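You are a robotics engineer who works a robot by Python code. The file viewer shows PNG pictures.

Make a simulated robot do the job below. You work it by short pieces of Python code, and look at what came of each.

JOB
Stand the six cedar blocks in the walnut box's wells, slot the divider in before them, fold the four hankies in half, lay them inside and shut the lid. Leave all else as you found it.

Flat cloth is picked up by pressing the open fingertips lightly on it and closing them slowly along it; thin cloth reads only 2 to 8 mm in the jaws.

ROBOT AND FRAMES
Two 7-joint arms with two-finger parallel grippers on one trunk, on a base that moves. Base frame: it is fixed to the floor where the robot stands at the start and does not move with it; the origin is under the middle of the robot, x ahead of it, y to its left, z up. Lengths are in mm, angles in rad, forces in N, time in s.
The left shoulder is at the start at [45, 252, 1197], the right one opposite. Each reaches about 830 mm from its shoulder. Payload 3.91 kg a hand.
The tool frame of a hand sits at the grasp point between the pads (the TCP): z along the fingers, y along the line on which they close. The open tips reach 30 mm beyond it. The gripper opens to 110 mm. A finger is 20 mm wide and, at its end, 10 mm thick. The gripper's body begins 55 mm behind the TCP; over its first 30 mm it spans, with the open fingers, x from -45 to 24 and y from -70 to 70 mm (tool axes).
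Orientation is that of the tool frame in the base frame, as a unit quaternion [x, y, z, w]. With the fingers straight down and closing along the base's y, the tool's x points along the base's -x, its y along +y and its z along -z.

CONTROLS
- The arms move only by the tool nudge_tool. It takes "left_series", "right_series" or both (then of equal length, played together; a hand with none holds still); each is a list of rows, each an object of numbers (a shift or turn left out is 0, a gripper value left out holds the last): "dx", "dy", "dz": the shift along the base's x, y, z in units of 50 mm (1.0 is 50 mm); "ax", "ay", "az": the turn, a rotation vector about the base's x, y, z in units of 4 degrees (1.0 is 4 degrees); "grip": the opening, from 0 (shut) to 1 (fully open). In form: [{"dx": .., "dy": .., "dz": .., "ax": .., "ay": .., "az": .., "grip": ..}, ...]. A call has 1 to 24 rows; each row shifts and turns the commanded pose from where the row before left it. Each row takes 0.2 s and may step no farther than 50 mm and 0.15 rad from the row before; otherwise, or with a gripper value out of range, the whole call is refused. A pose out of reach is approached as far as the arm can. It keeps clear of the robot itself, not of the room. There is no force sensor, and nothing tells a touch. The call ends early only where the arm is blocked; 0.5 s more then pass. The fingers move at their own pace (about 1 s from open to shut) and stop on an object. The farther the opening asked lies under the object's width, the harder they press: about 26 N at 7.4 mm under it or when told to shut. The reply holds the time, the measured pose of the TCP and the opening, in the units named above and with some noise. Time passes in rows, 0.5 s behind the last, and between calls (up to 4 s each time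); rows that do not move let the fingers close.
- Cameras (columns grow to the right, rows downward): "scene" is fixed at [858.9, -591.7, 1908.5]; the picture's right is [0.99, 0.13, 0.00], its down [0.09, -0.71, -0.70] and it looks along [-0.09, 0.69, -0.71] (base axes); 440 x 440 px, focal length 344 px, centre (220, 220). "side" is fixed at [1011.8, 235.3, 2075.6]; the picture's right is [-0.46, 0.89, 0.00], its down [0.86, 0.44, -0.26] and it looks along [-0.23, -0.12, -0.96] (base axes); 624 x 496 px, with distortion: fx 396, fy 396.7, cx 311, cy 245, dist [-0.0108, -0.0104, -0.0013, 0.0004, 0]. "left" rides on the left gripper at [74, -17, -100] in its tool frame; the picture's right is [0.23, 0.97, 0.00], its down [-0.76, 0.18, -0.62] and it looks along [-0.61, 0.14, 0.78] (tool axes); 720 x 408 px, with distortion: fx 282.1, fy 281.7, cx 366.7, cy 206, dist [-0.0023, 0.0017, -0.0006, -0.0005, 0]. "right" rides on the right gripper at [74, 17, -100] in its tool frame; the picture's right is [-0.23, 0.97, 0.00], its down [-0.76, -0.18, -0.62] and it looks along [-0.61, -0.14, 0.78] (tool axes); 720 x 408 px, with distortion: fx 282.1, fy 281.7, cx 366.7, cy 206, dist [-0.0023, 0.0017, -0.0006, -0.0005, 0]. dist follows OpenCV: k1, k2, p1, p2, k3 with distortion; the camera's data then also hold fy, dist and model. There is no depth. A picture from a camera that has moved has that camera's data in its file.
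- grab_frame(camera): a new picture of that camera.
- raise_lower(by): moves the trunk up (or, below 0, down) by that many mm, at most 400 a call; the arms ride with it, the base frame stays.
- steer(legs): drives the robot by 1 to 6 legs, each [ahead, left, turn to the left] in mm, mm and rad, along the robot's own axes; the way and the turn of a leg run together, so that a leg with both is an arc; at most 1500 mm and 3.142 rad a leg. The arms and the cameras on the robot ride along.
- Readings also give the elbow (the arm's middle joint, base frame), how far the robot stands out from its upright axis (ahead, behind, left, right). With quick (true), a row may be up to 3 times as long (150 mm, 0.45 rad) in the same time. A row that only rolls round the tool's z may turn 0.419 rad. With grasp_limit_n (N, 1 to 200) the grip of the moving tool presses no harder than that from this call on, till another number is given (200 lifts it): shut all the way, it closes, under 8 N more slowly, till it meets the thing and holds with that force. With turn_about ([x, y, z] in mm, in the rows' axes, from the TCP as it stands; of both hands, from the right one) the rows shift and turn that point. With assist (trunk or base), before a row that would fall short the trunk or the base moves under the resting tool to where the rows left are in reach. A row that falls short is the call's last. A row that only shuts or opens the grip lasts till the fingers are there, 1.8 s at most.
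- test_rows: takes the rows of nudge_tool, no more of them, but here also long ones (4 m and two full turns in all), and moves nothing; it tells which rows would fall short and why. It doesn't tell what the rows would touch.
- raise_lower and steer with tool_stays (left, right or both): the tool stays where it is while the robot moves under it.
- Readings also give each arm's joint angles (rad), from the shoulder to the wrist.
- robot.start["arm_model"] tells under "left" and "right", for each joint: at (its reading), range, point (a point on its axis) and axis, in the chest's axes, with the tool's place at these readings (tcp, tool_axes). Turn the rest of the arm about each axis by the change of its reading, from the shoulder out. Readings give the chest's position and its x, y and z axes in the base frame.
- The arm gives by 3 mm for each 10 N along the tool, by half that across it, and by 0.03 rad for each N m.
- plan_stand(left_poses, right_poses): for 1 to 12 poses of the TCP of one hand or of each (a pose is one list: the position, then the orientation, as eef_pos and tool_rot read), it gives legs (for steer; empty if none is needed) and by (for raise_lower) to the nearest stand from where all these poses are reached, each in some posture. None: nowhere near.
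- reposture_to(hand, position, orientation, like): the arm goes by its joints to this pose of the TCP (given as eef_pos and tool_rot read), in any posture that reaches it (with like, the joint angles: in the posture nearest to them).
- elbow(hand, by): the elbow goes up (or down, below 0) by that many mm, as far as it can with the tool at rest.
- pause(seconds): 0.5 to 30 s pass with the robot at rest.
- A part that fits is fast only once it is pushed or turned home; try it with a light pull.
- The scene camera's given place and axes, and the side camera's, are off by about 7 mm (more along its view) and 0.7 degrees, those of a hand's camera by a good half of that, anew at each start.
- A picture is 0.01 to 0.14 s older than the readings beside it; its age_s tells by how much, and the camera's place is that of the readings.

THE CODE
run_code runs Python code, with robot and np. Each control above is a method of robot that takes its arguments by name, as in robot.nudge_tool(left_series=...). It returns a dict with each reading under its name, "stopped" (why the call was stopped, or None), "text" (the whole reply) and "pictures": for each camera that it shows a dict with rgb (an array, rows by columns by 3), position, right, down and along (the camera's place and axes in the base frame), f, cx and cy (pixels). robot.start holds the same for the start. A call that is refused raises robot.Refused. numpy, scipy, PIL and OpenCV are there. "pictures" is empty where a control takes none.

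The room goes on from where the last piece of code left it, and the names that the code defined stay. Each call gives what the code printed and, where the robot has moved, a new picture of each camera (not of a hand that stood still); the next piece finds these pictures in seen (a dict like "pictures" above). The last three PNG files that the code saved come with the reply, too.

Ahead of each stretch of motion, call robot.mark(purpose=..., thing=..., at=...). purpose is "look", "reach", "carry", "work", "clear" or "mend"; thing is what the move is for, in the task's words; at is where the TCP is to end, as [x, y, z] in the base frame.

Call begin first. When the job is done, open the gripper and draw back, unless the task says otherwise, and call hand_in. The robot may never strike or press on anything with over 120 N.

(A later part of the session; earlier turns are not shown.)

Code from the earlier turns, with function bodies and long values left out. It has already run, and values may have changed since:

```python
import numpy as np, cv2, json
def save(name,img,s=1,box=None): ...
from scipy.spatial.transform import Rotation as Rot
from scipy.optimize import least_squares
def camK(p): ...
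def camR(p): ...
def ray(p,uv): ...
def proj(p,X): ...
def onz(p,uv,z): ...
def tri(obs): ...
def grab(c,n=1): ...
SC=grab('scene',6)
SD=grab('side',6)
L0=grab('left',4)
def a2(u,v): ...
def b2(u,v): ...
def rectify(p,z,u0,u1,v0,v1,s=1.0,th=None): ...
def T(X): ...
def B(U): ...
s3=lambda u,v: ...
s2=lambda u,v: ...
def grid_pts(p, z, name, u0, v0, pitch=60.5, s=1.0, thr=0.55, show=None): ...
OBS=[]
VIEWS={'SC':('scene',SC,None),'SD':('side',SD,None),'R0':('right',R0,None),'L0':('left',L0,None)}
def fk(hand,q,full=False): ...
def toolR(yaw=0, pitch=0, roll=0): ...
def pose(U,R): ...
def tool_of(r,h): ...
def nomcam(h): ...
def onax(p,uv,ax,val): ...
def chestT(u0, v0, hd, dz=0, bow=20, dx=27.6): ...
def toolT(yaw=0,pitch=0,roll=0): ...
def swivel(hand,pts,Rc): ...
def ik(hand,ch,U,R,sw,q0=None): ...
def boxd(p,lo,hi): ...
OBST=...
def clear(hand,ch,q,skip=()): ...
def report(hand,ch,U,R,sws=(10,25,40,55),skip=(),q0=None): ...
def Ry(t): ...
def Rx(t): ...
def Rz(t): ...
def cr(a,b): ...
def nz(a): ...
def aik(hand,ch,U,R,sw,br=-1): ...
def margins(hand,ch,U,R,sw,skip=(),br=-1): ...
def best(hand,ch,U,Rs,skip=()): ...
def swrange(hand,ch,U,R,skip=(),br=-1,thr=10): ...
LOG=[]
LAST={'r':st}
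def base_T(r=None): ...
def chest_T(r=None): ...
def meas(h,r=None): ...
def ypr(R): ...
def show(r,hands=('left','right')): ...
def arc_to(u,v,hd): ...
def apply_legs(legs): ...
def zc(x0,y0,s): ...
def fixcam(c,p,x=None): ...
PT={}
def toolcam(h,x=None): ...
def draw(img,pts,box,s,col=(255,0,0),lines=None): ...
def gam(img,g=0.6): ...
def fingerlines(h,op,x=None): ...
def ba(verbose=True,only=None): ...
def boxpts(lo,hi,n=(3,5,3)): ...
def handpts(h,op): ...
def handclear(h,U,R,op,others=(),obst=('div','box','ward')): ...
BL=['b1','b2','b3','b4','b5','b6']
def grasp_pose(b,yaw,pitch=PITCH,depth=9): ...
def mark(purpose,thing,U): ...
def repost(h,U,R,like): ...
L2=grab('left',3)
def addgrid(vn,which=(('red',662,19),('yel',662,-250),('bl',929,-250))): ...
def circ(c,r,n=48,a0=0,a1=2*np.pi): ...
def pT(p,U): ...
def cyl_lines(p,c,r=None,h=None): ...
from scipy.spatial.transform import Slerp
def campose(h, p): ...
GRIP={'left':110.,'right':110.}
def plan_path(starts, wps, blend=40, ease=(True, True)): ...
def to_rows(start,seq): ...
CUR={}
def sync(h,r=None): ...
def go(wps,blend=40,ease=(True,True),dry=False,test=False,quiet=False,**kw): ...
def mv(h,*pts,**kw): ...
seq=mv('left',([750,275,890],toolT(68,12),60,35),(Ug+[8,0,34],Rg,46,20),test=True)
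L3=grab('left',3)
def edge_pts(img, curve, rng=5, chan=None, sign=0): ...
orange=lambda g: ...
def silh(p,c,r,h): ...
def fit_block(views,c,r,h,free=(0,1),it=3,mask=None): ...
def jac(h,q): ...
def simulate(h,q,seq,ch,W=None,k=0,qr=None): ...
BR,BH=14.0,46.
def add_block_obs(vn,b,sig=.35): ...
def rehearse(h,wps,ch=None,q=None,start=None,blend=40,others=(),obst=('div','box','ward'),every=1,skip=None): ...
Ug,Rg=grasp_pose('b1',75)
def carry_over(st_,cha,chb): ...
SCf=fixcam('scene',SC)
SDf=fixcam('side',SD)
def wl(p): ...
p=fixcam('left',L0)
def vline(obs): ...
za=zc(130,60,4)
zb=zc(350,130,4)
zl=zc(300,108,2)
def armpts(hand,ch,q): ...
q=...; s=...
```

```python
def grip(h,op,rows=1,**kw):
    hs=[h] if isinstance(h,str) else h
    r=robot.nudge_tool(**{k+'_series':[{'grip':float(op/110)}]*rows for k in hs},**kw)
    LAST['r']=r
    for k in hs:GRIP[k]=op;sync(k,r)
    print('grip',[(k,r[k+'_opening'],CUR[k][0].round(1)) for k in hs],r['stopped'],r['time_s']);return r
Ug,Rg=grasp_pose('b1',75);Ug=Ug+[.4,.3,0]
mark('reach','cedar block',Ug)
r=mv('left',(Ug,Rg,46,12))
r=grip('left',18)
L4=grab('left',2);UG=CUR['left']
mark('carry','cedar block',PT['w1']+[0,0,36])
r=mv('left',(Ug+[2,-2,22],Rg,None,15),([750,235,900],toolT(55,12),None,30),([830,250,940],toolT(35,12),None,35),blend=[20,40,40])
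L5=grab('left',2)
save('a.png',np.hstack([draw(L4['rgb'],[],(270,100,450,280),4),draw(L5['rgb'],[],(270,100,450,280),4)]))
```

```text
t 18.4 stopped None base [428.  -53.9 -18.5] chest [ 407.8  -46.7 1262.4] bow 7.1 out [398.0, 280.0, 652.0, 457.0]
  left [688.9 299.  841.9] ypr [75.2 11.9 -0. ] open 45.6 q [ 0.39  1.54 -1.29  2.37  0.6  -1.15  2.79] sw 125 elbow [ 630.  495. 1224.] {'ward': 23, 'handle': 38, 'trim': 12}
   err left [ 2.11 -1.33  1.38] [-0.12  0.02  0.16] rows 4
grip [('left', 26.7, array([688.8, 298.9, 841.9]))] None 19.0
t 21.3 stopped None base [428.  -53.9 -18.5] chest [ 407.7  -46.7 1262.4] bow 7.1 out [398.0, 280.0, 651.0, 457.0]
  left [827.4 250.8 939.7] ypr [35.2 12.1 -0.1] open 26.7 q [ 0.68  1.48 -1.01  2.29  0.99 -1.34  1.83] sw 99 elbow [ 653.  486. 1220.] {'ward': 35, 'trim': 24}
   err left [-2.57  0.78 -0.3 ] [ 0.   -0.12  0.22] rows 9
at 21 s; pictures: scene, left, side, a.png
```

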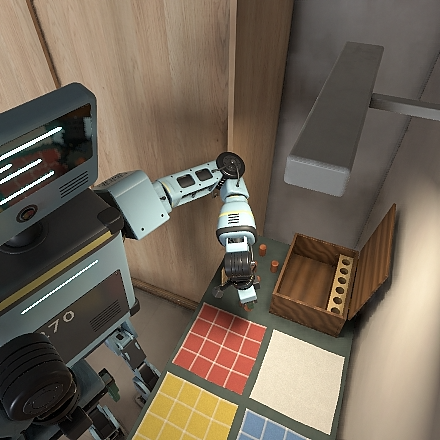

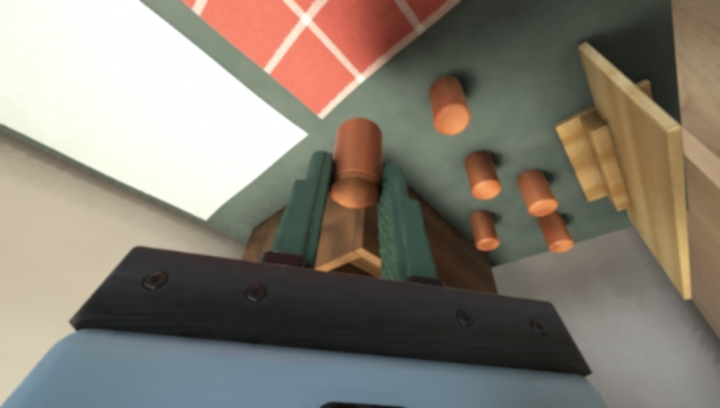

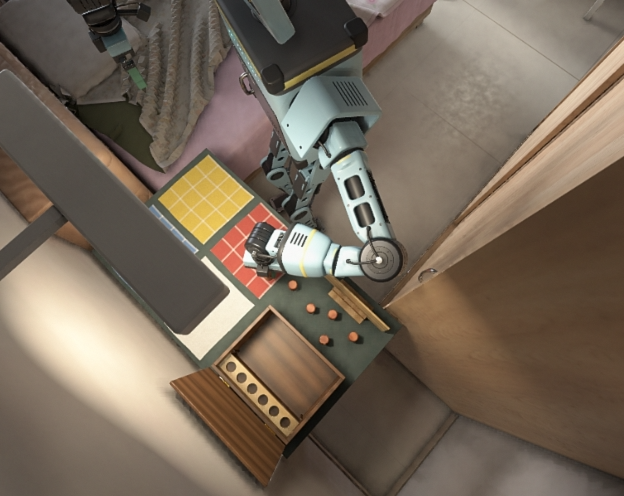

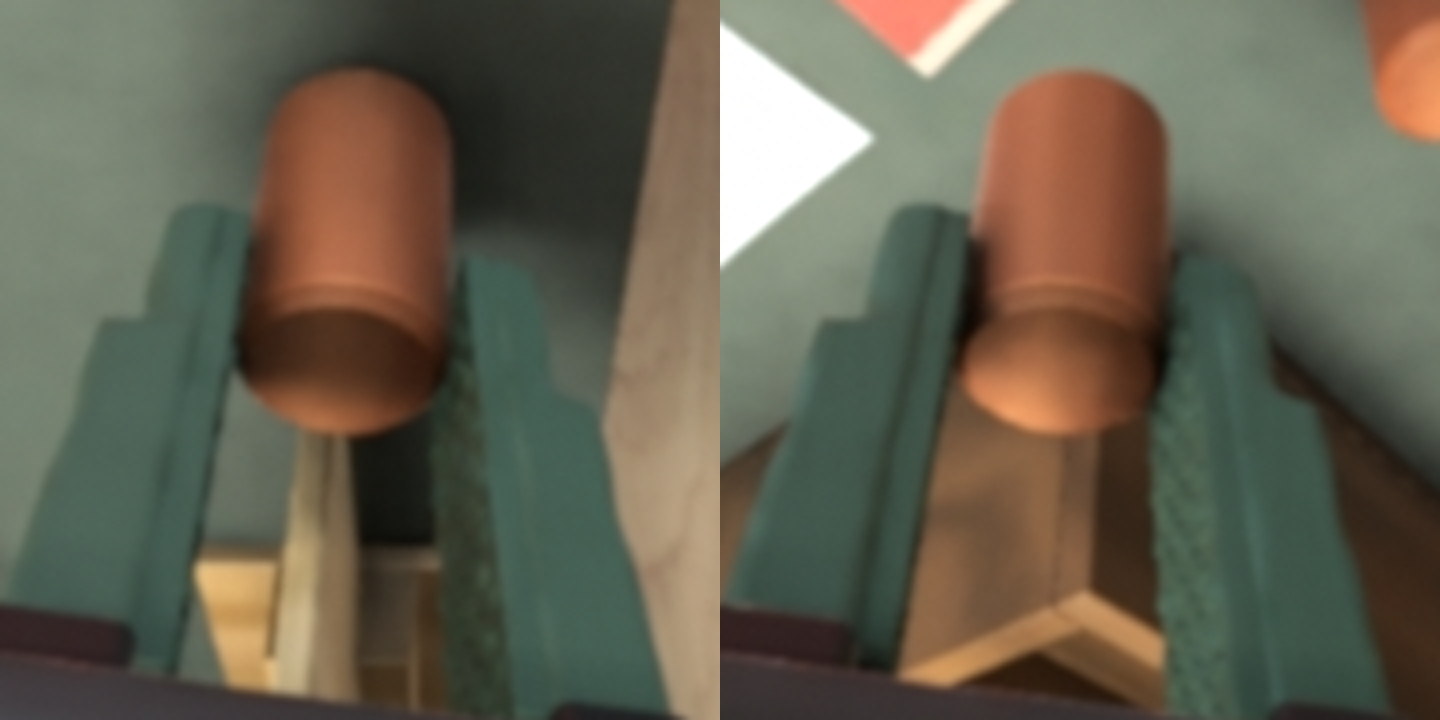

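```python
print(list(LAST['r']['pictures']))
for p,l in((L2,LOG[-4]),(L3,LOG[-3]),(L4,LOG[-2]),(L5,LOG[-1]),(seen['left'],LOG[-1])):
    U,R=campose('left',p);ch=chest_T(l);pf_,Rf=fk('left',l['left_joint angles'])
    print(U.round(2),ypr(R).round(2),'reading',T(l['left_eef_pos']).round(2),ypr(meas('left',l)[1]).round(2),'fk',(ch[1]@pf_+ch[0]).round(2),ypr(ch[1]@Rf).round(2))
print(Ug,seq['left'][-1][0])
print(LAST['r']['text'])
```

```text
[]
[ 801.38  149.67 1000.76] [39.83 12.05  0.04] reading [ 799.86  151.02 1000.2 ] [39.91 11.95 -0.07] fk [798.49 151.06 999.85] [40.02 12.   -0.12]
[692.15 299.33 871.97] [75.05 12.02  0.2 ] reading [690.06 300.65 869.  ] [75.16 11.88 -0.01] fk [690.92 299.56 870.44] [75.12 11.93 -0.14]
[690.35 299.97 841.15] [75.09 11.96  0.17] reading [688.88 298.96 841.9 ] [75.16 11.88 -0.01] fk [687.28 300.26 841.29] [75.06 11.94  0.11]
[829.46 251.62 940.43] [35.16 12.28  0.05] reading [827.43 250.78 939.7 ] [35.24 12.1  -0.07] fk [827.08 251.49 939.79] [35.17 12.26 -0.15]
[829.46 251.62 940.43] [35.16 12.28  0.05] reading [827.43 250.78 939.7 ] [35.24 12.1  -0.07] fk [827.08 251.49 939.79] [35.17 12.26 -0.15]
[686.77 300.3  840.52] [693.04 300.47 872.99]
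time_s: 21.3
left_eef_pos: [864.5, 13.0, 939.7]
left_tool_rot: [-0.166, 0.98, 0.017, 0.104]
left_opening: 26.7
left_joint angles: [0.684, 1.48, -1.014, 2.288, 0.988, -1.335, 1.826]
left_elbow: [761.7, 286.9, 1219.9]
right_eef_pos: [615.1, -457.3, 1292.3]
right_tool_rot: [0.296, 0.955, 0.0, -0.001]
right_opening: 110.3
right_joint angles: [1.92, 0.492, -1.138, 1.857, -1.194, 2.014, -1.646]
right_elbow: [420.2, -654.1, 1339.5]
left joints allow a turn about the tool's z of: [4.712, -1.222]
trunk travel left (down, up): [-514.0, 0.0]
robot x, y, heading: [396.6, -169.8, -0.602]
stands out: [398.0, 280.0, 651.0, 457.0]
chest position: [379.0, -157.3, 1262.4]
chest axes: [[0.8187, -0.5607, -0.1239], [0.565, 0.8251, 0.0], [0.1023, -0.0701, 0.9923]]
at 21 s; pictures: none, as the robot has not moved
```

```python
WALLS={'front':([891,317,780],[901,619,906]),'back':([1119,317,780],[1130,619,906]),'rside':([891,317,780],[1130,329,906]),'lside':([891,608,780],[1130,619,906]),'rack':([1074,320,780],[1125,615,872])}
def handclear(h,U,R,op,others=(),obst=('div','box','ward'),lid=True):
    o={}
    for n,p in handpts(h,op).items():
        X=p@R.T+U
        for k in obst:
            if k=='box':
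                for kk,w in WALLS.items():o[n+'-'+kk]=boxd(X,*w).min()
                if lid:
                    Y=X.copy();Y[:,0]-=(Y[:,2]-906)*.135;o[n+'-lid']=boxd(Y,[1129,318,906],[1141,619,1163]).min()
            else:o[n+'-'+k]=boxd(X,*OBST[k]).min()
        for b in others:
            c=PT[b] if isinstance(b,str) else b;o[n+'-'+(b if isinstance(b,str) else 'blk')]=min(o.get(n+'-blk',1e9),np.hypot(np.maximum(np.hypot(X[:,0]-c[0],X[:,1]-c[1])-14,0),np.maximum(X[:,2]-c[2],0)).min())
    k=min(o,key=o.get);return round(float(o[k]),1),k
def sync(h,r=None):
    p=robot.grab_frame(camera=h)['pictures'][h];U,R=campose(h,p);CUR[h]=(U,R,GRIP[h])
sync('left');sync('right')
s=CUR['left'];q=LAST['r']['left_joint angles']
for S1,sw0 in(((460,-15,-40),60),((460,-15,-40),45),((455,-20,-46),60),((470,-10,-36),45)):
    ch1=chestT(*S1,58.7,7.1,-21);s1=carry_over(s,chest_T(),ch1);print(S1,sw0,s1[0],ypr(s1[1]))
    qq=aik('left',ch1,s1[0],s1[1],sw0)[0];ss=s1;left=BL[1:];print(qq)
    for b,yaw,w in(('b1',0,'w1'),('b2',15,'w2'),('b3',0,'w3'),('b5',0,'w4'),('b4',0,'w5'),('b6',0,'w6')):
        wp=[];Rw=toolT(0,12);Uw=PT[w]+[0,0,16]-Rw@[0,0,21]
        if b!='b1':
            U_,R_=grasp_pose(b,yaw);left=[x for x in left if x!=b]
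            wp+=[([1075,ss[0][1],960],Rw,36,35),([870,U_[1],962],R_,44,40),(U_+[0,0,55],R_,44,35),(U_,R_,44,15),(U_+[0,0,55],R_,28,25),([845,U_[1],985],R_,28,35)]
        else: wp+=[([1020,290,985],Rw,28,35)]
        wp+=[(Uw+[-15,0,72],Rw,28,40),(Uw,Rw,28,15)]
        print(' ',b,end=' ');qq,ss=rehearse('left',wp,ch1,qq,ss,every=0,others=left,blend=30);print('     sw %.0f'%swivel('left',fk('left',qq,True)[2],ch1[1]),qq)
```

```text
(460, -15, -40) 60 [945.98 120.59 940.54] [13.57 12.29  0.03]
[-0.06  0.92  0.05  2.28  0.74 -1.83  1.42]
  b1 worst {'lim': 21, 'hand': 0} rows 13
     sw 69 [-0.41  0.99  0.64  1.56  1.   -1.39  0.36]
  b2 worst {'ward': 50, 'handle': 32, 'trim': 39, 'torso': 78, 'lim': 0, 'hand': 4} rows 28
     sw 72 [-0.51  1.01  0.73  1.48  1.07 -1.34  0.26]
  b3 worst {'ward': 37, 'handle': 16, 'trim': 26, 'torso': 77, 'lim': 16, 'hand': 4} rows 27
     sw 77 [-0.61  1.04  0.79  1.37  1.16 -1.27  0.15]
  b5 worst {'ward': 27, 'handle': 7, 'trim': 16, 'lim': 11, 'hand': 4} rows 26
     sw 80 [-0.67  1.07  0.83  1.23  1.25 -1.22  0.02]
  b4 worst {'ward': 22, 'handle': 0, 'trim': 11, 'torso': 72, 'lim': 4, 'hand': 4} rows 29
     sw 85 [-0.71  1.12  0.83  1.06  1.37 -1.17 -0.14]
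  b6 worst {'ward': -9, 'handle': -14, 'trim': -19, 'lim': 0, 'hand': 1} rows 28
     sw 88 [-0.67  1.18  0.76  0.82  1.49 -1.14 -0.33]
(460, -15, -40) 45 [945.98 120.59 940.54] [13.57 12.29  0.03]
[-0.03  0.69  0.15  2.28  0.58 -1.98  1.21]
  b1 worst {'div': 50, 'lim': 4, 'hand': 0} rows 13
     sw 57 [-0.26  0.87  0.68  1.56  0.87 -1.52  0.27]
  b2 worst {'ward': 76, 'handle': 62, 'div': 79, 'trim': 65, 'torso': 58, 'lim': 0, 'hand': 4} rows 28
     sw 60 [-0.35  0.91  0.76  1.48  0.94 -1.46  0.18]
  b3 worst {'ward': 56, 'handle': 37, 'div': 73, 'trim': 45, 'torso': 65, 'lim': 18, 'hand': 4} rows 27
     sw 65 [-0.44  0.95  0.81  1.37  1.02 -1.39  0.08]
  b5 worst {'ward': 37, 'handle': 25, 'div': 74, 'trim': 26, 'lim': 26, 'hand': 4} rows 26
     sw 69 [-0.51  0.99  0.85  1.23  1.1  -1.33 -0.03]
  b4 worst {'ward': 37, 'handle': 16, 'trim': 26, 'torso': 62, 'lim': 20, 'hand': 4} rows 29
     sw 73 [-0.55  1.05  0.86  1.06  1.2  -1.27 -0.17]
  b6 worst {'ward': -3, 'handle': -5, 'trim': -13, 'lim': 14, 'hand': 1} rows 28
     sw 76 [-0.53  1.13  0.82  0.82  1.31 -1.22 -0.34]
(455, -20, -46) 60 [952.5   64.05 940.54] [ 7.57 12.29  0.03]
[-0.06  0.92  0.05  2.28  0.74 -1.83  1.42]
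  b1 worst {'lim': 20, 'hand': 0} rows 15
     sw 67 [-0.58  0.87  0.87  1.58  0.99 -1.41  0.3 ]
  b2 worst {'ward': 68, 'handle': 49, 'trim': 57, 'torso': 49, 'lim': 0, 'hand': 4} rows 28
     sw 71 [-0.66  0.89  0.94  1.49  1.07 -1.35  0.2 ]
  b3 worst {'ward': 55, 'handle': 35, 'trim': 44, 'torso': 57, 'lim': 10, 'hand': 4} rows 27
     sw 75 [-0.74  0.91  0.99  1.36  1.15 -1.29  0.08]
  b5 worst {'ward': 39, 'handle': 27, 'trim': 28, 'lim': 5, 'hand': 4} rows 26
     sw 78 [-0.79  0.94  1.02  1.22  1.23 -1.25 -0.06]
  b4 worst {'ward': 44, 'handle': 23, 'trim': 33, 'torso': 53, 'lim': 0, 'hand': 4} rows 29
     sw 80 [-0.81  0.99  1.03  1.03  1.32 -1.21 -0.21]
  b6 worst {'ward': 0, 'handle': 0, 'trim': -9, 'torso': 76, 'lim': 0, 'hand': 1} rows 28
     sw 79 [-0.75  1.06  1.01  0.77  1.38 -1.2  -0.41]
(470, -10, -36) 45 [945.34 159.16 940.54] [17.57 12.29  0.03]
[-0.03  0.69  0.15  2.28  0.58 -1.98  1.21]
  b1 worst {'div': 46, 'lim': 5, 'hand': 0} rows 12
     sw 57 [-0.15  0.9   0.53  1.57  0.86 -1.52  0.31]
  b2 worst {'ward': 64, 'handle': 50, 'div': 76, 'trim': 53, 'torso': 73, 'lim': 0, 'hand': 4} rows 28
     sw 61 [-0.24  0.94  0.61  1.49  0.93 -1.46  0.22]
  b3 worst {'ward': 43, 'handle': 24, 'div': 73, 'trim': 32, 'torso': 75, 'lim': 15, 'hand': 4} rows 27
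     sw 66 [-0.34  1.    0.66  1.39  1.02 -1.39  0.13]
  b5 worst {'ward': 30, 'handle': 11, 'div': 73, 'trim': 19, 'lim': 30, 'hand': 4} rows 26
     sw 71 [-0.42  1.05  0.71  1.27  1.12 -1.32  0.02]
  b4 worst {'ward': 22, 'handle': 1, 'trim': 11, 'torso': 71, 'lim': 22, 'hand': 4} rows 29
     sw 76 [-0.47  1.11  0.71  1.1   1.23 -1.25 -0.11]
  b6 worst {'ward': -9, 'handle': -13, 'trim': -19, 'lim': 16, 'hand': 1} rows 28
     sw 81 [-0.47  1.18  0.66  0.89  1.36 -1.19 -0.27]
at 21 s; pictures: none, as the robot has not moved
```

```python
def well_pose(w,yaw=0,dz=16):
    Rw=toolT(yaw,12);return PT[w]+[0,0,dz]-Rw@[0,0,21],Rw
def to_block(b,yaw,U0,R0,op=42):
    U_,R_=grasp_pose(b,yaw);f=lambda a:U0[1]*(1-a)+U_[1]*a
    Rm=Slerp([0,1],Rot.from_matrix([R0,R_]))
    wp=[([U0[0]-18,U0[1],958],R0,None,30),([885,f(.75),956],Rm(.75).as_matrix(),op,42)]
    if b=='b5': wp=[wp[0],([855,U_[1],956],R_,op,42)]
    elif b in('b4','b6'): wp+=[(U_+[8,0,62],R_,op,36)]
    else: wp+=[(U_+[8,0,40],R_,op,36)]
    return wp,U_,R_
def to_well(b,U_,R_,Uw,Rw):
    Rm=Slerp([0,1],Rot.from_matrix([R_,Rw]));f=lambda a:U_[1]*(1-a)+Uw[1]*a
    if b=='b5': wp=[([U_[0]-2,U_[1],975],R_,None,32),([915,f(.3),985],Rm(.3).as_matrix(),None,40)]
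    else: wp=[(U_+[0,0,62 if b!='b2' else 30],R_,None,28),([862,f(.3),982],Rm(.3).as_matrix(),None,38)]
    return wp+[(Uw+[-22,0,72],Rw,None,42),(Uw+[0,0,38],Rw,None,22)]
for S1,sw0 in(((455,-20,-42),48),((450,-25,-46),48),((440,-30,-42),48)):
  for order in ((('b1',0,'w1'),('b6',90,'w6'),('b5',0,'w5'),('b4',0,'w4'),('b3',0,'w3'),('b2',0,'w2')),(('b1',0,'w1'),('b2',0,'w2'),('b3',0,'w3'),('b4',0,'w4'),('b5',0,'w5'),('b6',90,'w6'))):
    ch1=chestT(*S1,58.7,7.1,-21);s1=carry_over(s,chest_T(),ch1);print(S1,sw0,s1[0],ypr(s1[1]))
    qq=aik('left',ch1,s1[0],s1[1],sw0)[0];ss=s1;left=BL[1:]
    for b,yaw,w in order:
        wp=[];Uw,Rw=well_pose(w,8 if w=='w6' else 0)
        if b!='b1':
            left=[x for x in left if x!=b];wp,U_,R_=to_block(b,yaw,ss[0],ss[1]);wp+=[(U_,R_,None,15),(U_+[0,0,.1],R_,28,15)]+to_well(b,U_,R_,Uw,Rw)
        else: wp+=[([1010,250,990],Rw,28,35),(Uw+[-15,-5,72],Rw,28,40)]
        wp+=[(Uw,Rw,28,15)]
        print(' ',b,end=' ');qq,ss=rehearse('left',wp,ch1,qq,ss,every=0,others=left,blend=30)
    print('     sw %.0f'%swivel('left',fk('left',qq,True)[2],ch1[1]),qq)
```

```text
(455, -20, -42) 48 [945.42  98.55 940.54] [11.57 12.29  0.03]
  b1 worst {'div': 64, 'lim': 7, 'hand': 0} rows 14
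  b6 worst {'ward': 52, 'handle': 53, 'div': 44, 'trim': 43, 'torso': 78, 'lim': 12, 'hand': 2} rows 35
  b5 worst {'ward': 45, 'handle': 35, 'div': 61, 'trim': 34, 'lim': 29, 'hand': 4} rows 29
  b4 worst {'ward': 53, 'handle': 32, 'div': 75, 'trim': 42, 'torso': 55, 'lim': 23, 'hand': 4} rows 29
  b3 worst {'ward': 49, 'handle': 28, 'div': 73, 'trim': 38, 'torso': 69, 'lim': 19, 'hand': 4} rows 27
  b2 worst {'ward': 47, 'handle': 25, 'div': 77, 'trim': 36, 'torso': 74, 'lim': 5, 'hand': 4} rows 28
     sw 78 [-0.65  1.02  0.8   1.46  1.14 -1.27  0.26]
(455, -20, -42) 48 [945.42  98.55 940.54] [11.57 12.29  0.03]
  b1 worst {'div': 64, 'lim': 7, 'hand': 0} rows 14
  b2 worst {'ward': 71, 'handle': 53, 'div': 71, 'trim': 60, 'torso': 55, 'lim': 5, 'hand': 4} rows 27
  b3 worst {'ward': 55, 'handle': 34, 'div': 69, 'trim': 44, 'torso': 66, 'lim': 24, 'hand': 4} rows 27
  b4 worst {'ward': 44, 'handle': 22, 'trim': 33, 'torso': 60, 'lim': 15, 'hand': 4} rows 29
  b5 worst {'ward': 32, 'handle': 15, 'div': 76, 'trim': 21, 'lim': 10, 'hand': 4} rows 29
  b6 worst {'ward': 26, 'handle': 14, 'div': 72, 'trim': 16, 'lim': 14, 'hand': 2} rows 35
     sw 80 [-0.63  1.13  0.86  0.8   1.35 -1.18 -0.21]
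(450, -25, -46) 48 [947.5   59.05 940.54] [ 7.57 12.29  0.03]
  b1 worst {'div': 73, 'lim': 7, 'hand': 0} rows 15
  b6 worst {'ward': 59, 'handle': 66, 'div': 46, 'trim': 49, 'torso': 73, 'lim': 15, 'hand': 2} rows 35
  b5 worst {'ward': 54, 'handle': 51, 'div': 61, 'trim': 43, 'lim': 26, 'hand': 4} rows 29
  b4 worst {'ward': 64, 'handle': 49, 'div': 74, 'trim': 54, 'torso': 45, 'lim': 22, 'hand': 4} rows 29
  b3 worst {'ward': 67, 'handle': 46, 'div': 72, 'trim': 56, 'torso': 56, 'lim': 18, 'hand': 4} rows 27
  b2 worst {'ward': 65, 'handle': 46, 'div': 77, 'trim': 54, 'torso': 53, 'lim': 8, 'hand': 4} rows 28
     sw 74 [-0.69  0.92  0.93  1.45  1.11 -1.32  0.19]
(450, -25, -46) 48 [947.5   59.05 940.54] [ 7.57 12.29  0.03]
  b1 worst {'div': 73, 'lim': 7, 'hand': 0} rows 15
  b2 worst {'handle': 66, 'div': 73, 'trim': 74, 'torso': 39, 'lim': 8, 'hand': 4} rows 27
  b3 worst {'ward': 69, 'handle': 49, 'div': 69, 'trim': 58, 'torso': 54, 'lim': 20, 'hand': 4} rows 27
  b4 worst {'ward': 59, 'handle': 38, 'trim': 48, 'torso': 50, 'lim': 12, 'hand': 4} rows 29
  b5 worst {'ward': 41, 'handle': 31, 'div': 77, 'trim': 30, 'lim': 8, 'hand': 4} rows 29
  b6 worst {'ward': 35, 'handle': 31, 'div': 72, 'trim': 25, 'lim': 11, 'hand': 2} rows 35
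     sw 76 [-0.68  1.07  1.01  0.74  1.3  -1.21 -0.28]
(440, -30, -42) 48 [930.42  88.55 940.54] [11.57 12.29  0.03]
  b1 worst {'div': 59, 'lim': 7, 'hand': 0} rows 14
  b6 worst {'ward': 55, 'handle': 60, 'div': 44, 'trim': 45, 'lim': 13, 'hand': 2} rows 35
  b5 worst {'ward': 47, 'handle': 43, 'div': 61, 'trim': 36, 'lim': 30, 'hand': 4} rows 29
  b4 worst {'ward': 57, 'handle': 39, 'div': 74, 'trim': 46, 'torso': 64, 'lim': 25, 'hand': 4} rows 29
  b3 worst {'ward': 59, 'handle': 36, 'div': 73, 'trim': 48, 'torso': 78, 'lim': 20, 'hand': 4} rows 27
  b2 worst {'ward': 56, 'handle': 33, 'div': 77, 'trim': 45, 'lim': 11, 'hand': 4} rows 28
     sw 80 [-0.63  1.07  0.76  1.37  1.18 -1.24  0.21]
(440, -30, -42) 48 [930.42  88.55 940.54] [11.57 12.29  0.03]
  b1 worst {'div': 59, 'lim': 7, 'hand': 0} rows 14
  b2 worst {'handle': 62, 'div': 70, 'trim': 71, 'torso': 62, 'lim': 11, 'hand': 4} rows 27
  b3 worst {'ward': 66, 'handle': 44, 'div': 67, 'trim': 55, 'torso': 73, 'lim': 26, 'hand': 4} rows 27
  b4 worst {'ward': 53, 'handle': 32, 'div': 79, 'trim': 42, 'torso': 68, 'lim': 18, 'hand': 4} rows 29
  b5 worst {'ward': 35, 'handle': 24, 'div': 75, 'trim': 24, 'lim': 13, 'hand': 4} rows 29
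  b6 worst {'ward': 29, 'handle': 23, 'div': 72, 'trim': 19, 'lim': 15, 'hand': 2} rows 35
     sw 80 [-0.45  1.21  0.69  0.59  1.39 -1.17 -0.32]
at 21 s; pictures: none, as the robot has not moved
```

```python
VIEWS['L5']=('left',L5,None)
leg=arc_to(452,-20,-45);print(leg)
mark('carry','cedar block',[947,70,940])
r=robot.steer(legs=[leg]);show(r);sync('left');sync('right')
ch=chest_T();qq,sp,d=aik('left',ch,CUR['left'][0],CUR['left'][1],50);ez=(ch[1]@sp[4]+ch[0])[2];print(ez,r['left_elbow'][2],qq)
if not r['stopped']:
    r=robot.elbow(hand='left',by=float(round(ez-r['left_elbow'][2])));show(r,('left',));sync('left');print(CUR['left'][0])
```

```text
[2.5594071154664277, 41.81074368110695, -0.462650843716541]
t 23.1 stopped None base [448.6 -21.1 -45. ] chest [ 436.7   -6.8 1261.2] bow 7.1 out [398.0, 280.0, 651.0, 457.0]
  left [944.3  74.9 938.2] ypr [ 8.4 12.2 -0.2] open 26.7 q [ 0.68  1.48 -1.01  2.29  0.99 -1.33  1.82] sw 99 elbow [ 891.  362. 1221.] {}
  right [ 612.5 -345.2 1291.8] ypr [-44.8  -0.    0. ] open 110.3 q [ 1.92  0.49 -1.14  1.86 -1.19  2.01 -1.65] sw 79 elbow [ 386. -503. 1340.] {}
1019.065038014303 1220.8 [-0.04  0.76  0.12  2.28  0.64 -1.93  1.28]
t 25.8 stopped None base [448.7 -21.  -45. ] chest [ 437.    -7.2 1260.9] bow 7.2 out [398.0, 280.0, 561.0, 457.0]
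  left [944.5  74.6 938.4] ypr [ 8.3 12.2 -0.1] open 26.7 q [-0.05  0.75  0.13  2.29  0.64 -1.94  1.27] sw 49 elbow [ 781.  330. 1018.] {}
[946.36  72.46 939.58]
at 26 s; pictures: scene, right, left, side
```

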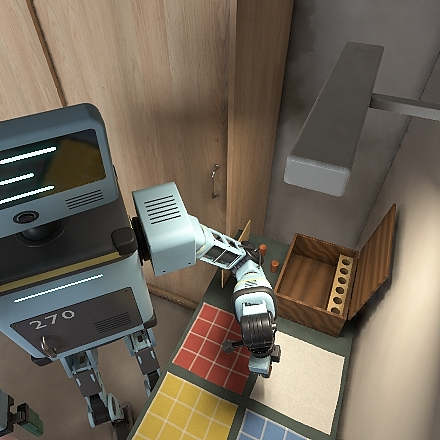

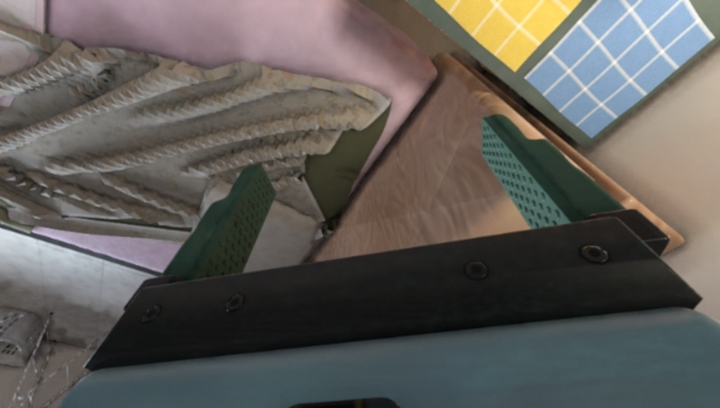

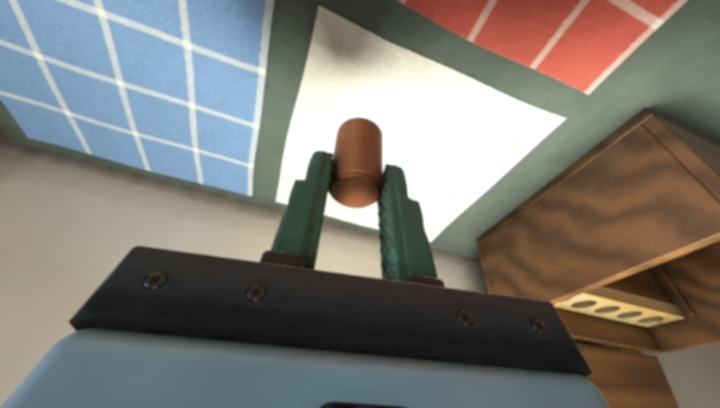

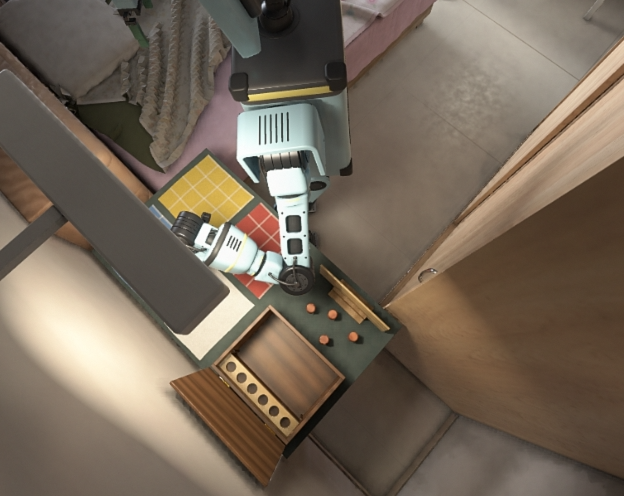

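```python
L6=grab('left',3);VIEWS['L6']=('left',L6,None)
print(addgrid('L5'),addgrid('L6'))
for b in('b2','b3'):print(b,add_block_obs('L5',b))
def inhand(p0,pitch=12,c0=(-1.,0,12)):
    # held block: top centre in a frame at the TCP that is level when the tool is pitched
    q=toolcam('left');Rl=toolT(0,pitch);p=dict(p0)
    p['position']=B(Rl@q['position'])
    for k in('right','down','along'):p[k]=B(Rl@q[k])
    x,e=fit_block([p],np.array([4.,0,-12]),BR,BH,(0,1,2),mask=lambda e:(e[:,1]<148)|(e[:,1]>195))
    return x[:3],e,p
for p in(L4,L5,L6):print(inhand(p)[:2])
x,e,pp=inhand(L6);save('a.png',draw(L6['rgb'],[],(290,100,430,230),6,(0,255,255),cyl_lines(pp,x)))
print('from the grasp',Rz(np.radians(-75))@(PT['b1']-campose('left',L4)[0]))
Uw,Rw=well_pose('w1')
q,s=rehearse('left',[([1010,240,992],Rw,None,38),(Uw+[-14,-3,76],Rw,None,38),(Uw+[0,0,40],Rw,None,20),(Uw,Rw,None,15)],blend=30)
```

```text
0 3
b2 (array([797.16, 318.33, 826.17]), 0.19715958972128228)
b3 (array([812.24, 413.71, 825.77]), 0.23479314308861274)
(array([  3.8 ,   0.07, -14.11]), 0.2851249716317275)
(array([  7.18,  -0.26, -17.39]), 0.014264701203837188)
(array([ 10.59,   0.46, -21.39]), 0.25944570265811073)
from the grasp [  3.36   3.85 -12.17]
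[953.  89. 945.] [ 7. 12. -0.] sw 51 j6 0.09 err 0 {} (196.2, 'rail-rside')
[965. 123. 955.] [ 6. 12. -0.] sw 54 j6 0.12 err 0 {} (171.9, 'rail-rside')
[978. 156. 966.] [ 4. 12. -0.] sw 55 j6 0.15 err 0 {} (144.3, 'fing-rside')
[991. 190. 976.] [ 2. 12. -0.] sw 55 j6 0.16 err 0 {} (115.1, 'fing-rside')
[1004.  223.  986.] [ 1. 12. -0.] sw 55 j6 0.17 err 0 {} (89.3, 'fing-rside')
[1020.  257.  991.] [ 0. 12. -0.] sw 55 j6 0.19 err 0 {} (67.3, 'fing-rside')
[1039.  289.  989.] [ 0. 12.  0.] sw 55 j6 0.23 err 0 {} (52.1, 'fing-rside')
[1058.  321.  987.] [ 0. 12.  0.] sw 55 j6 0.27 err 0 {} (49.2, 'fing-rside')
[1076.  349.  981.] [ 0. 12.  0.] sw 56 j6 0.32 err 0 {} (38.5, 'motor-lid')
[1087.  357.  964.] [ 0. 12.  0.] sw 56 j6 0.37 err 0 {} (25.5, 'motor-lid')
[1091.  358.  946.] [ 0. 12.  0.] sw 57 j6 0.42 err 0 {} (13.4, 'fing-rside')
[1093.  358.  931.] [ 0. 12.  0.] sw 58 j6 0.46 err 0 {} (10.2, 'fing-back')
[1093.  358.  916.] [ 0. 12.  0.] sw 58 j6 0.49 err 0 {} (7.2, 'fing-rside')
[1093.  358.  908.] [ 0. 12.  0.] sw 59 j6 0.51 err 0 {} (5.0, 'fing-rack')
worst {'div': 75, 'lim': 8, 'hand': 5} rows 14
at 26 s; pictures: a.png
```

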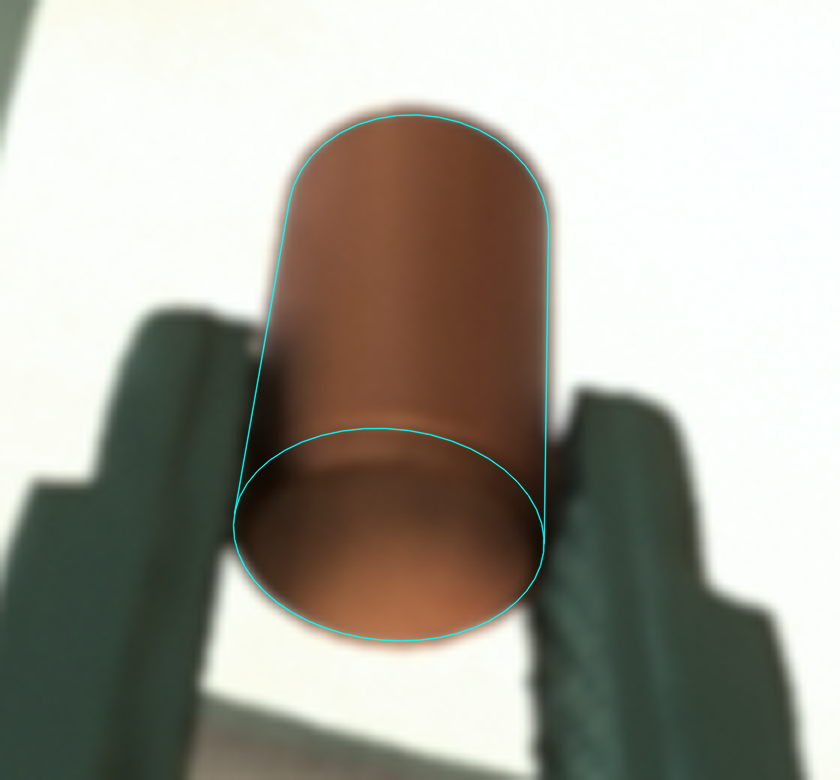

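```python
OFF=np.array([2.8,0,-12.5])
def over(w,gap,yaw=0,off=None):
    off=OFF if off is None else off
    return PT[w]+[0,0,gap+BH]-Rz(np.radians(yaw))@off,toolT(yaw,12)
Uo,Rw=over('w1',13)
mark('carry','cedar block',over('w1',-20)[0])
r=mv('left',([1010,240,992],Rw,None,38),(Uo+[-12,-3,42],Rw,None,38),(Uo,Rw,None,18),blend=30)
L7=grab('left',3);VIEWS['L7']=('left',L7,None);pf=fixcam('left',L7)
WR=15.7
def boxlines(p):
    return [pT(p,circ(PT['w%d'%i],WR)) for i in range(1,7)]+[(pT(p,np.linspace(PT[a],PT[b],20)),(255,255,0)) for a,b in(('box_nr','box_fr'),('box_fr','box_fl'),('box_fl','box_nl'))]
save('a.png',draw(gam(L7['rgb'],.8),[],(240,20,720,300),3,(0,255,255),boxlines(pf)+cyl_lines(pf,CUR['left'][0]+OFF)))
save('b.png',draw(gam(L7['rgb'],.8),[],(240,20,720,300),3))
```

```text
t 28.6 stopped None base [448.7 -21.  -45. ] chest [ 435.6   -6.  1262.6] bow 6.8 out [398.0, 280.0, 769.0, 457.0]
  left [1093.9  357.5  941.7] ypr [ 0.1 11.9  0.2] open 26.7 q [-0.55  0.92  0.9   1.6   1.01 -1.49  0.31] sw 65 elbow [ 754.  429. 1105.] {}
   err left [ 0.98 -1.31  0.91] [0.26 0.12 0.19] rows 12
at 29 s; pictures: scene, left, side, a.png, b.png
```

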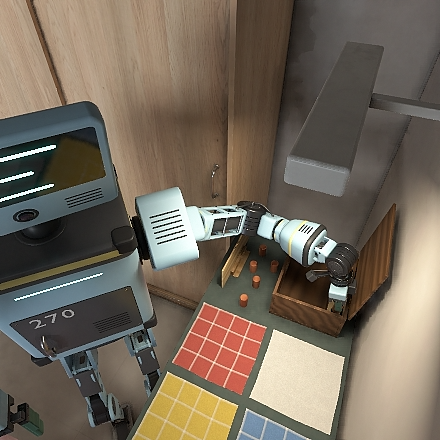

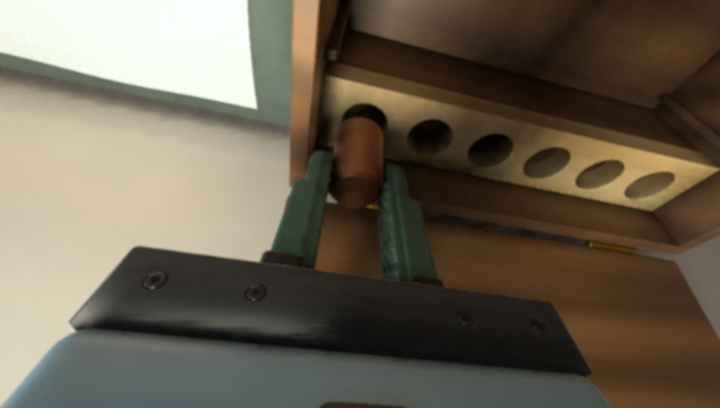

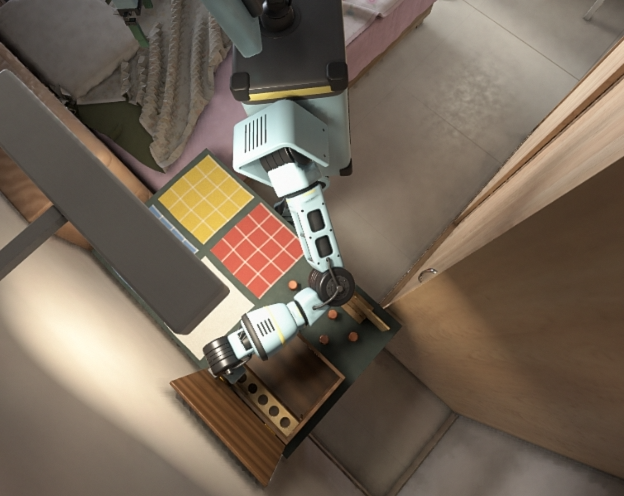

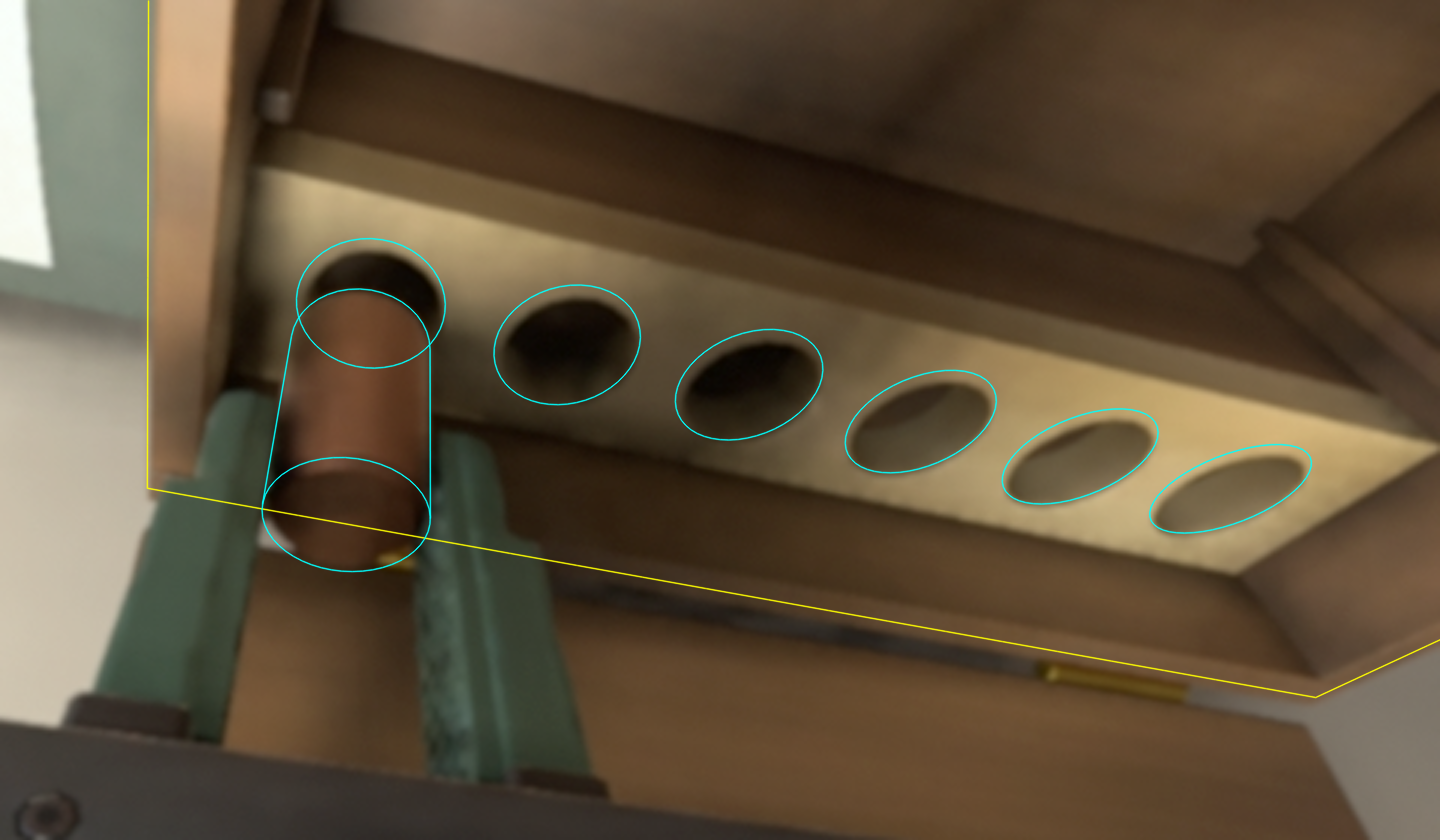

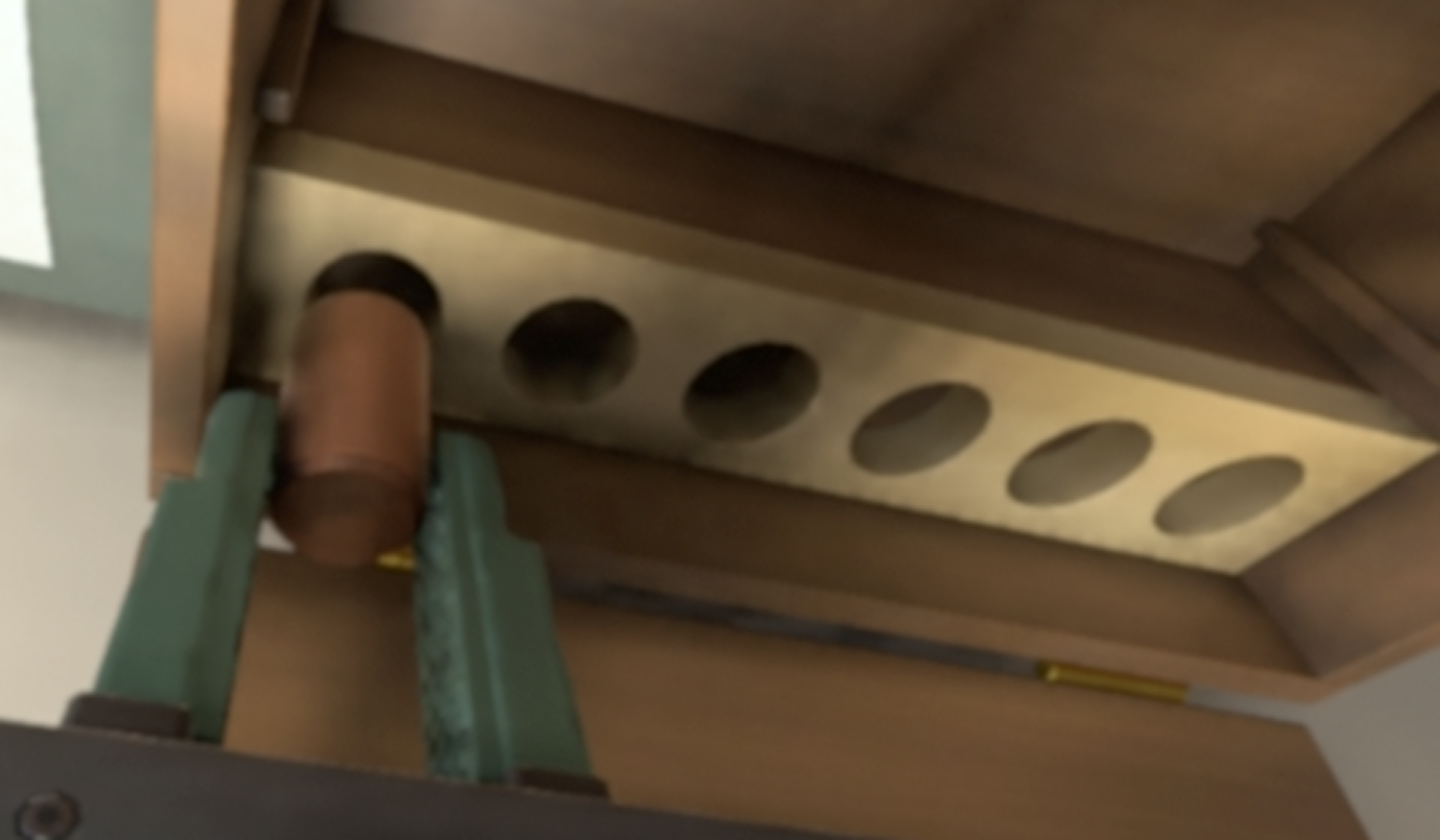

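```python
lin=lambda g:((g/255.)**2.2).mean(2)*255
def fit_wells(p,ws,z=None,r0=14.6,free_r=True,mask=None):
    out={}
    for w in ws:
        x=np.r_[PT[w][:2],r0];zz=PT[w][2] if z is None else z
        for it in range(3):
            e,n,m=edge_pts(p['rgb'],pT(p,circ([x[0],x[1],zz],x[2],60)),4 if it==0 else 2.5,lin);ok=m>.3*np.percentile(m,75)
            if mask is not None:ok&=mask(e)
            Q=np.array([T(onz(p,uv,zz))[:2] for uv in e[ok]])
            s=least_squares(lambda y:np.r_[np.linalg.norm(Q-y[:2],axis=1)-y[2],0 if free_r else (y[2]-r0)*30],x,loss='cauchy',f_scale=.3);x=s.x
        out[w]=(np.r_[x[:2],zz],x[2],np.median(np.abs(s.fun)))
    return out
fw=fit_wells(pf,['w2','w3','w4','w5','w6'])
for w,v in fw.items():print(w,v,v[0]-PT[w]);OBS.append(('L7',w,pT(pf,v[0])[0],.25))
z3=zc(240,20,3)
OBS+=[('L7','box_fr',z3(152,497),.6),('L7','box_fl',z3(1318,702),.6)]
ba(only=('b','w','div'))
pf=fixcam('left',L7)
for z in(869,871,873,875):
    fw=fit_wells(pf,['w2','w3','w4','w5','w6'],z);print(z,[v[0][:2].round(1).tolist() for v in fw.values()],[round(v[1],2) for v in fw.values()])
def orange(g):
    l=(g/255.)**2.2;return (l[...,0]-1.25*l[...,1])*800
for vn,p in(('L3',L3),('L5',L5)):
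    for b in('b1','b2','b3'):
        if (vn,b) in(('L5','b1'),('L3','b3')):continue
        print(vn,b,fit_block([fixcam('left',p)],PT[b],13.5,46,(0,1,3,4)))
```

```text
w2 (array([1098.69,  403.33,  871.8 ]), np.float64(15.058679611851932), np.float64(0.02188684413176034)) [1.73 1.16 0.  ]
w3 (array([1098.55,  447.21,  871.81]), np.float64(14.947068354343077), np.float64(0.010808140490551565)) [1.54 1.45 0.  ]
w4 (array([1098.68,  491.05,  871.81]), np.float64(14.940016286389705), np.float64(0.1445874858023224)) [1.79 1.36 0.  ]
w5 (array([1098.71,  535.07,  871.81]), np.float64(14.93205635981788), np.float64(0.022483537398903408)) [1.74 1.65 0.  ]
w6 (array([1098.73,  578.87,  871.83]), np.float64(14.82892677867007), np.float64(0.13638969861698058)) [1.82 1.66 0.  ]
scene [-6.27  4.57 20.13  0.69 -4.56 -1.9 ] +- [3.54 3.87 1.58 3.09 2.67 1.66]
side [-2.5  -1.19 -3.51  0.13 -0.29  1.27] +- [3.31 3.53 1.89 2.7  2.51 1.4 ]
left [  5.47  -4.31  -5.78   3.68  -1.4  -10.41] +- [0.19 0.47 0.79 1.04 0.89 0.87]
right [-1.42  2.82  3.59  3.51 -3.88  5.14] +- [0.24 0.47 0.77 1.2  1.06 0.97]
{'SC': '0.19/0.60', 'SD': '0.18/0.76', 'R0': '0.07/0.19', 'L0': '0.09/0.23', 'L1': '0.17/0.76', 'R1': '0.10/0.24', 'L2': '0.22/0.82', 'L3': '0.12/0.18', 'L6': '0.07/0.12', 'L5': '0.17/0.33', 'L7': '0.09/0.25', 'Tleft': '0.49/1.04', 'Tright': '0.90/3.22'}
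{'R0': [0.0, -0.4, 0.1, -1.1, -0.0, 0.2], 'L0': [0.0, 0.3, -0.0, 0.7, 0.0, 0.3], 'L1': [0.4, -0.1, -0.3, -0.5, -0.7, -0.5], 'R1': [0.4, 0.7, 0.2, 1.2, -0.3, -0.7], 'L2': [-0.8, 0.2, -0.1, 0.2, 0.6, 0.1], 'L3': [0.3, 0.2, 0.2, 0.1, -0.2, -0.1], 'L6': [-0.1, -0.0, -0.2, -0.1, 0.2, 0.1], 'L5': [0.0, -0.5, -0.0, -0.4, -0.0, 0.1], 'L7': [0.0, -0.3, -0.0, -0.2, 0.0, 0.0]}
{'s1': array([ 23.29,  46.15, -64.45]), 's2': array([ 23.32,  25.35, -64.4 ]), 'r1': array([ 22.41,  55.56, -55.44]), 'r2': array([ 22.62,  55.18, -74.57]), 'tn': array([ 9.61, 56.17, 29.52]), 'tf': array([-9.58, 56.26, 29.49])}
cloth z 781.6302758725459
b1 [687.7 304.5 829.1] [0.4 0.8 1.1]
b2 [796.1 315.7 829.2] [0.5 0.7 1.1]
b3 [810.6 408.6 829.2] [0.6 1.  1.1]
b4 [776.5 470.4 829. ] [0.6 1.  1.1]
b5 [852.2 504.3 829.1] [0.8 1.  1.1]
b6 [783.9 563.7 829.1] [0.8 1.1 1.1]
box_fl [1129.7  619.6  906.5] [1.  1.2 1. ]
box_fr [1129.2  320.5  906.4] [0.9 0.5 1. ]
box_fr0 [1131.8  322.8  780.5] [1.6 1.5 2.2]
box_nl [892.  619.7 906.3] [1.1 1.4 1. ]
box_nr [891.4 317.8 906.1] [0.7 0.8 1. ]
box_nr0 [893.4 322.2 780.5] [1.2 1.6 2.2]
div_l [703.4 623.4 895.9] [0.7 1.6 1.2]
div_r [699.5 347.7 894.1] [0.5 1.3 1.3]
w1 [1098.3  359.4  872. ] [1.1 1.2 1.1]
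w2 [1098.1  403.1  872. ] [0.8 0.5 1.1]
w3 [1098.  447.  872.] [0.8 0.7 1.1]
w4 [1098.1  490.8  872. ] [0.8 0.9 1.1]
w5 [1098.1  534.7  872. ] [0.8 1.  1.1]
w6 [1098.1  578.5  872. ] [0.8 1.2 1.1]
869 [[1100.5, 404.4], [1100.4, 449.2], [1100.5, 493.9], [1100.5, 538.8], [1100.5, 583.5]] [np.float64(15.37), np.float64(15.24), np.float64(15.25), np.float64(15.23), np.float64(15.12)]
871 [[1099.2, 403.7], [1099.0, 447.9], [1099.1, 492.0], [1099.1, 536.3], [1099.2, 580.4]] [np.float64(15.19), np.float64(15.05), np.float64(15.06), np.float64(15.04), np.float64(14.93)]
873 [[1097.8, 402.9], [1097.7, 446.5], [1097.8, 490.1], [1097.8, 533.9], [1097.8, 577.4]] [np.float64(14.98), np.float64(14.85), np.float64(14.86), np.float64(14.84), np.float64(14.74)]
875 [[1096.5, 402.1], [1096.4, 445.2], [1096.4, 488.2], [1096.5, 531.4], [1096.5, 574.4]] [np.float64(14.79), np.float64(14.67), np.float64(14.67), np.float64(14.65), np.float64(14.55)]
L3 b1 (array([688.32, 303.48, 829.1 ,  13.75,  42.87]), 0.22003263067511183)
L3 b2 (array([ 795.64,  314.67,  829.21,   13.8 , 6991.11]), 0.2642196640498406)
L5 b2 (array([796.52, 315.33, 829.21,  13.44, 369.97]), 0.07667915483070738)
L5 b3 (array([ 811.02,  408.36,  829.16,   13.03, 1836.37]), 0.9716235248492353)
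at 29 s; pictures: none, as the robot has not moved
```

```python
def onT(p,uv,ax,val):
    o,v=ray(p,uv);o=T(o);v=T(v);return o+v*(val-o[ax])/v[ax]
print('rack top front',onT(pf,z3(255,165),2,871.5),onT(pf,z3(1436,445),2,871.5),'back',onT(pf,z3(1240,574),2,871.5),onT(pf,z3(600,452),2,871.5))
uf=onT(pf,z3(800,298),2,871.5)[0];print(uf,'band bottom',onT(pf,z3(275,130),0,uf),onT(pf,z3(800,262),0,uf),'floor',onT(pf,z3(340,30),0,uf),onT(pf,z3(1240,266),0,uf))
print('rib R top',onT(pf,z3(262,120),2,871.5),onT(pf,z3(288,122),2,871.5),onT(pf,z3(292,92),2,871.5),onT(pf,z3(266,90),2,871.5))
ls=[pT(pf,circ(PT[w]-[-.5,0,d],15)) for w in('w4','w5') for d in(0,15,20,25)]
save('a.png',draw(gam(L7['rgb'],.8),[],(510,120,640,200),10,(0,255,255),ls))
BR,BH=13.5,48.
for i in range(1,7):PT['w%d'%i]=np.array([1098.7,359.5+43.95*(i-1),871.5])
OFF=np.array([3.2,0,-12.3])
Uo,Rw=over('w1',3)
r=mv('left',(Uo+[0,0,4],Rw,None,8),(Uo,Rw,None,6),blend=2)
L8=grab('left',3);pf8=fixcam('left',L8)
save('b.png',np.hstack([draw(gam(L8['rgb'],.7),[],(300,80,470,220),4,(0,255,255),boxlines(pf8)[:2]+cyl_lines(pf8,CUR['left'][0]+OFF)),draw(gam(L8['rgb'],.7),[],(300,80,470,220),4)]))
print(fit_wells(pf8,['w2','w3','w4']),CUR['left'][0]+OFF)
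```

```text
rack top front [1072.88  331.33  871.5 ] [1073.11  608.75  871.5 ] back [1122.23  612.25  871.5 ] [1123.89  422.24  871.5 ]
1073.6705719981705 band bottom [1073.67  333.15  854.18] [1073.67  448.78  855.95] floor [1073.67  342.28  793.88] [1073.67  612.62  792.43]
rib R top [1064.52  331.68  871.5 ] [1063.77  336.24  871.5 ] [1058.61  336.23  871.5 ] [1059.34  331.78  871.5 ]
t 29.5 stopped None base [448.7 -21.  -45. ] chest [ 435.6   -6.1 1262.6] bow 6.8 out [398.0, 280.0, 772.0, 457.0]
  left [1093.2  360.5  931.9] ypr [ 0.2 12.  -0.5] open 26.7 q [-0.55  0.91  0.89  1.58  1.01 -1.47  0.3 ] sw 65 elbow [ 753.  425. 1101.] {}
   err left [-0.43  1.2  -0.21] [-0.25 -0.06  0.24] rows 3
{'w2': (array([1098.59,  403.45,  871.5 ]), np.float64(15.076047621264108), np.float64(0.04553742827726914)), 'w3': (array([1098.5 ,  447.41,  871.5 ]), np.float64(14.962867356979608), np.float64(0.009773397204225098)), 'w4': (array([1098.58,  491.21,  871.5 ]), np.float64(14.91996101231749), np.float64(0.12320970217371219))} [1098.27  360.7   922.29]
at 30 s; pictures: scene, left, side, a.png, b.png
```

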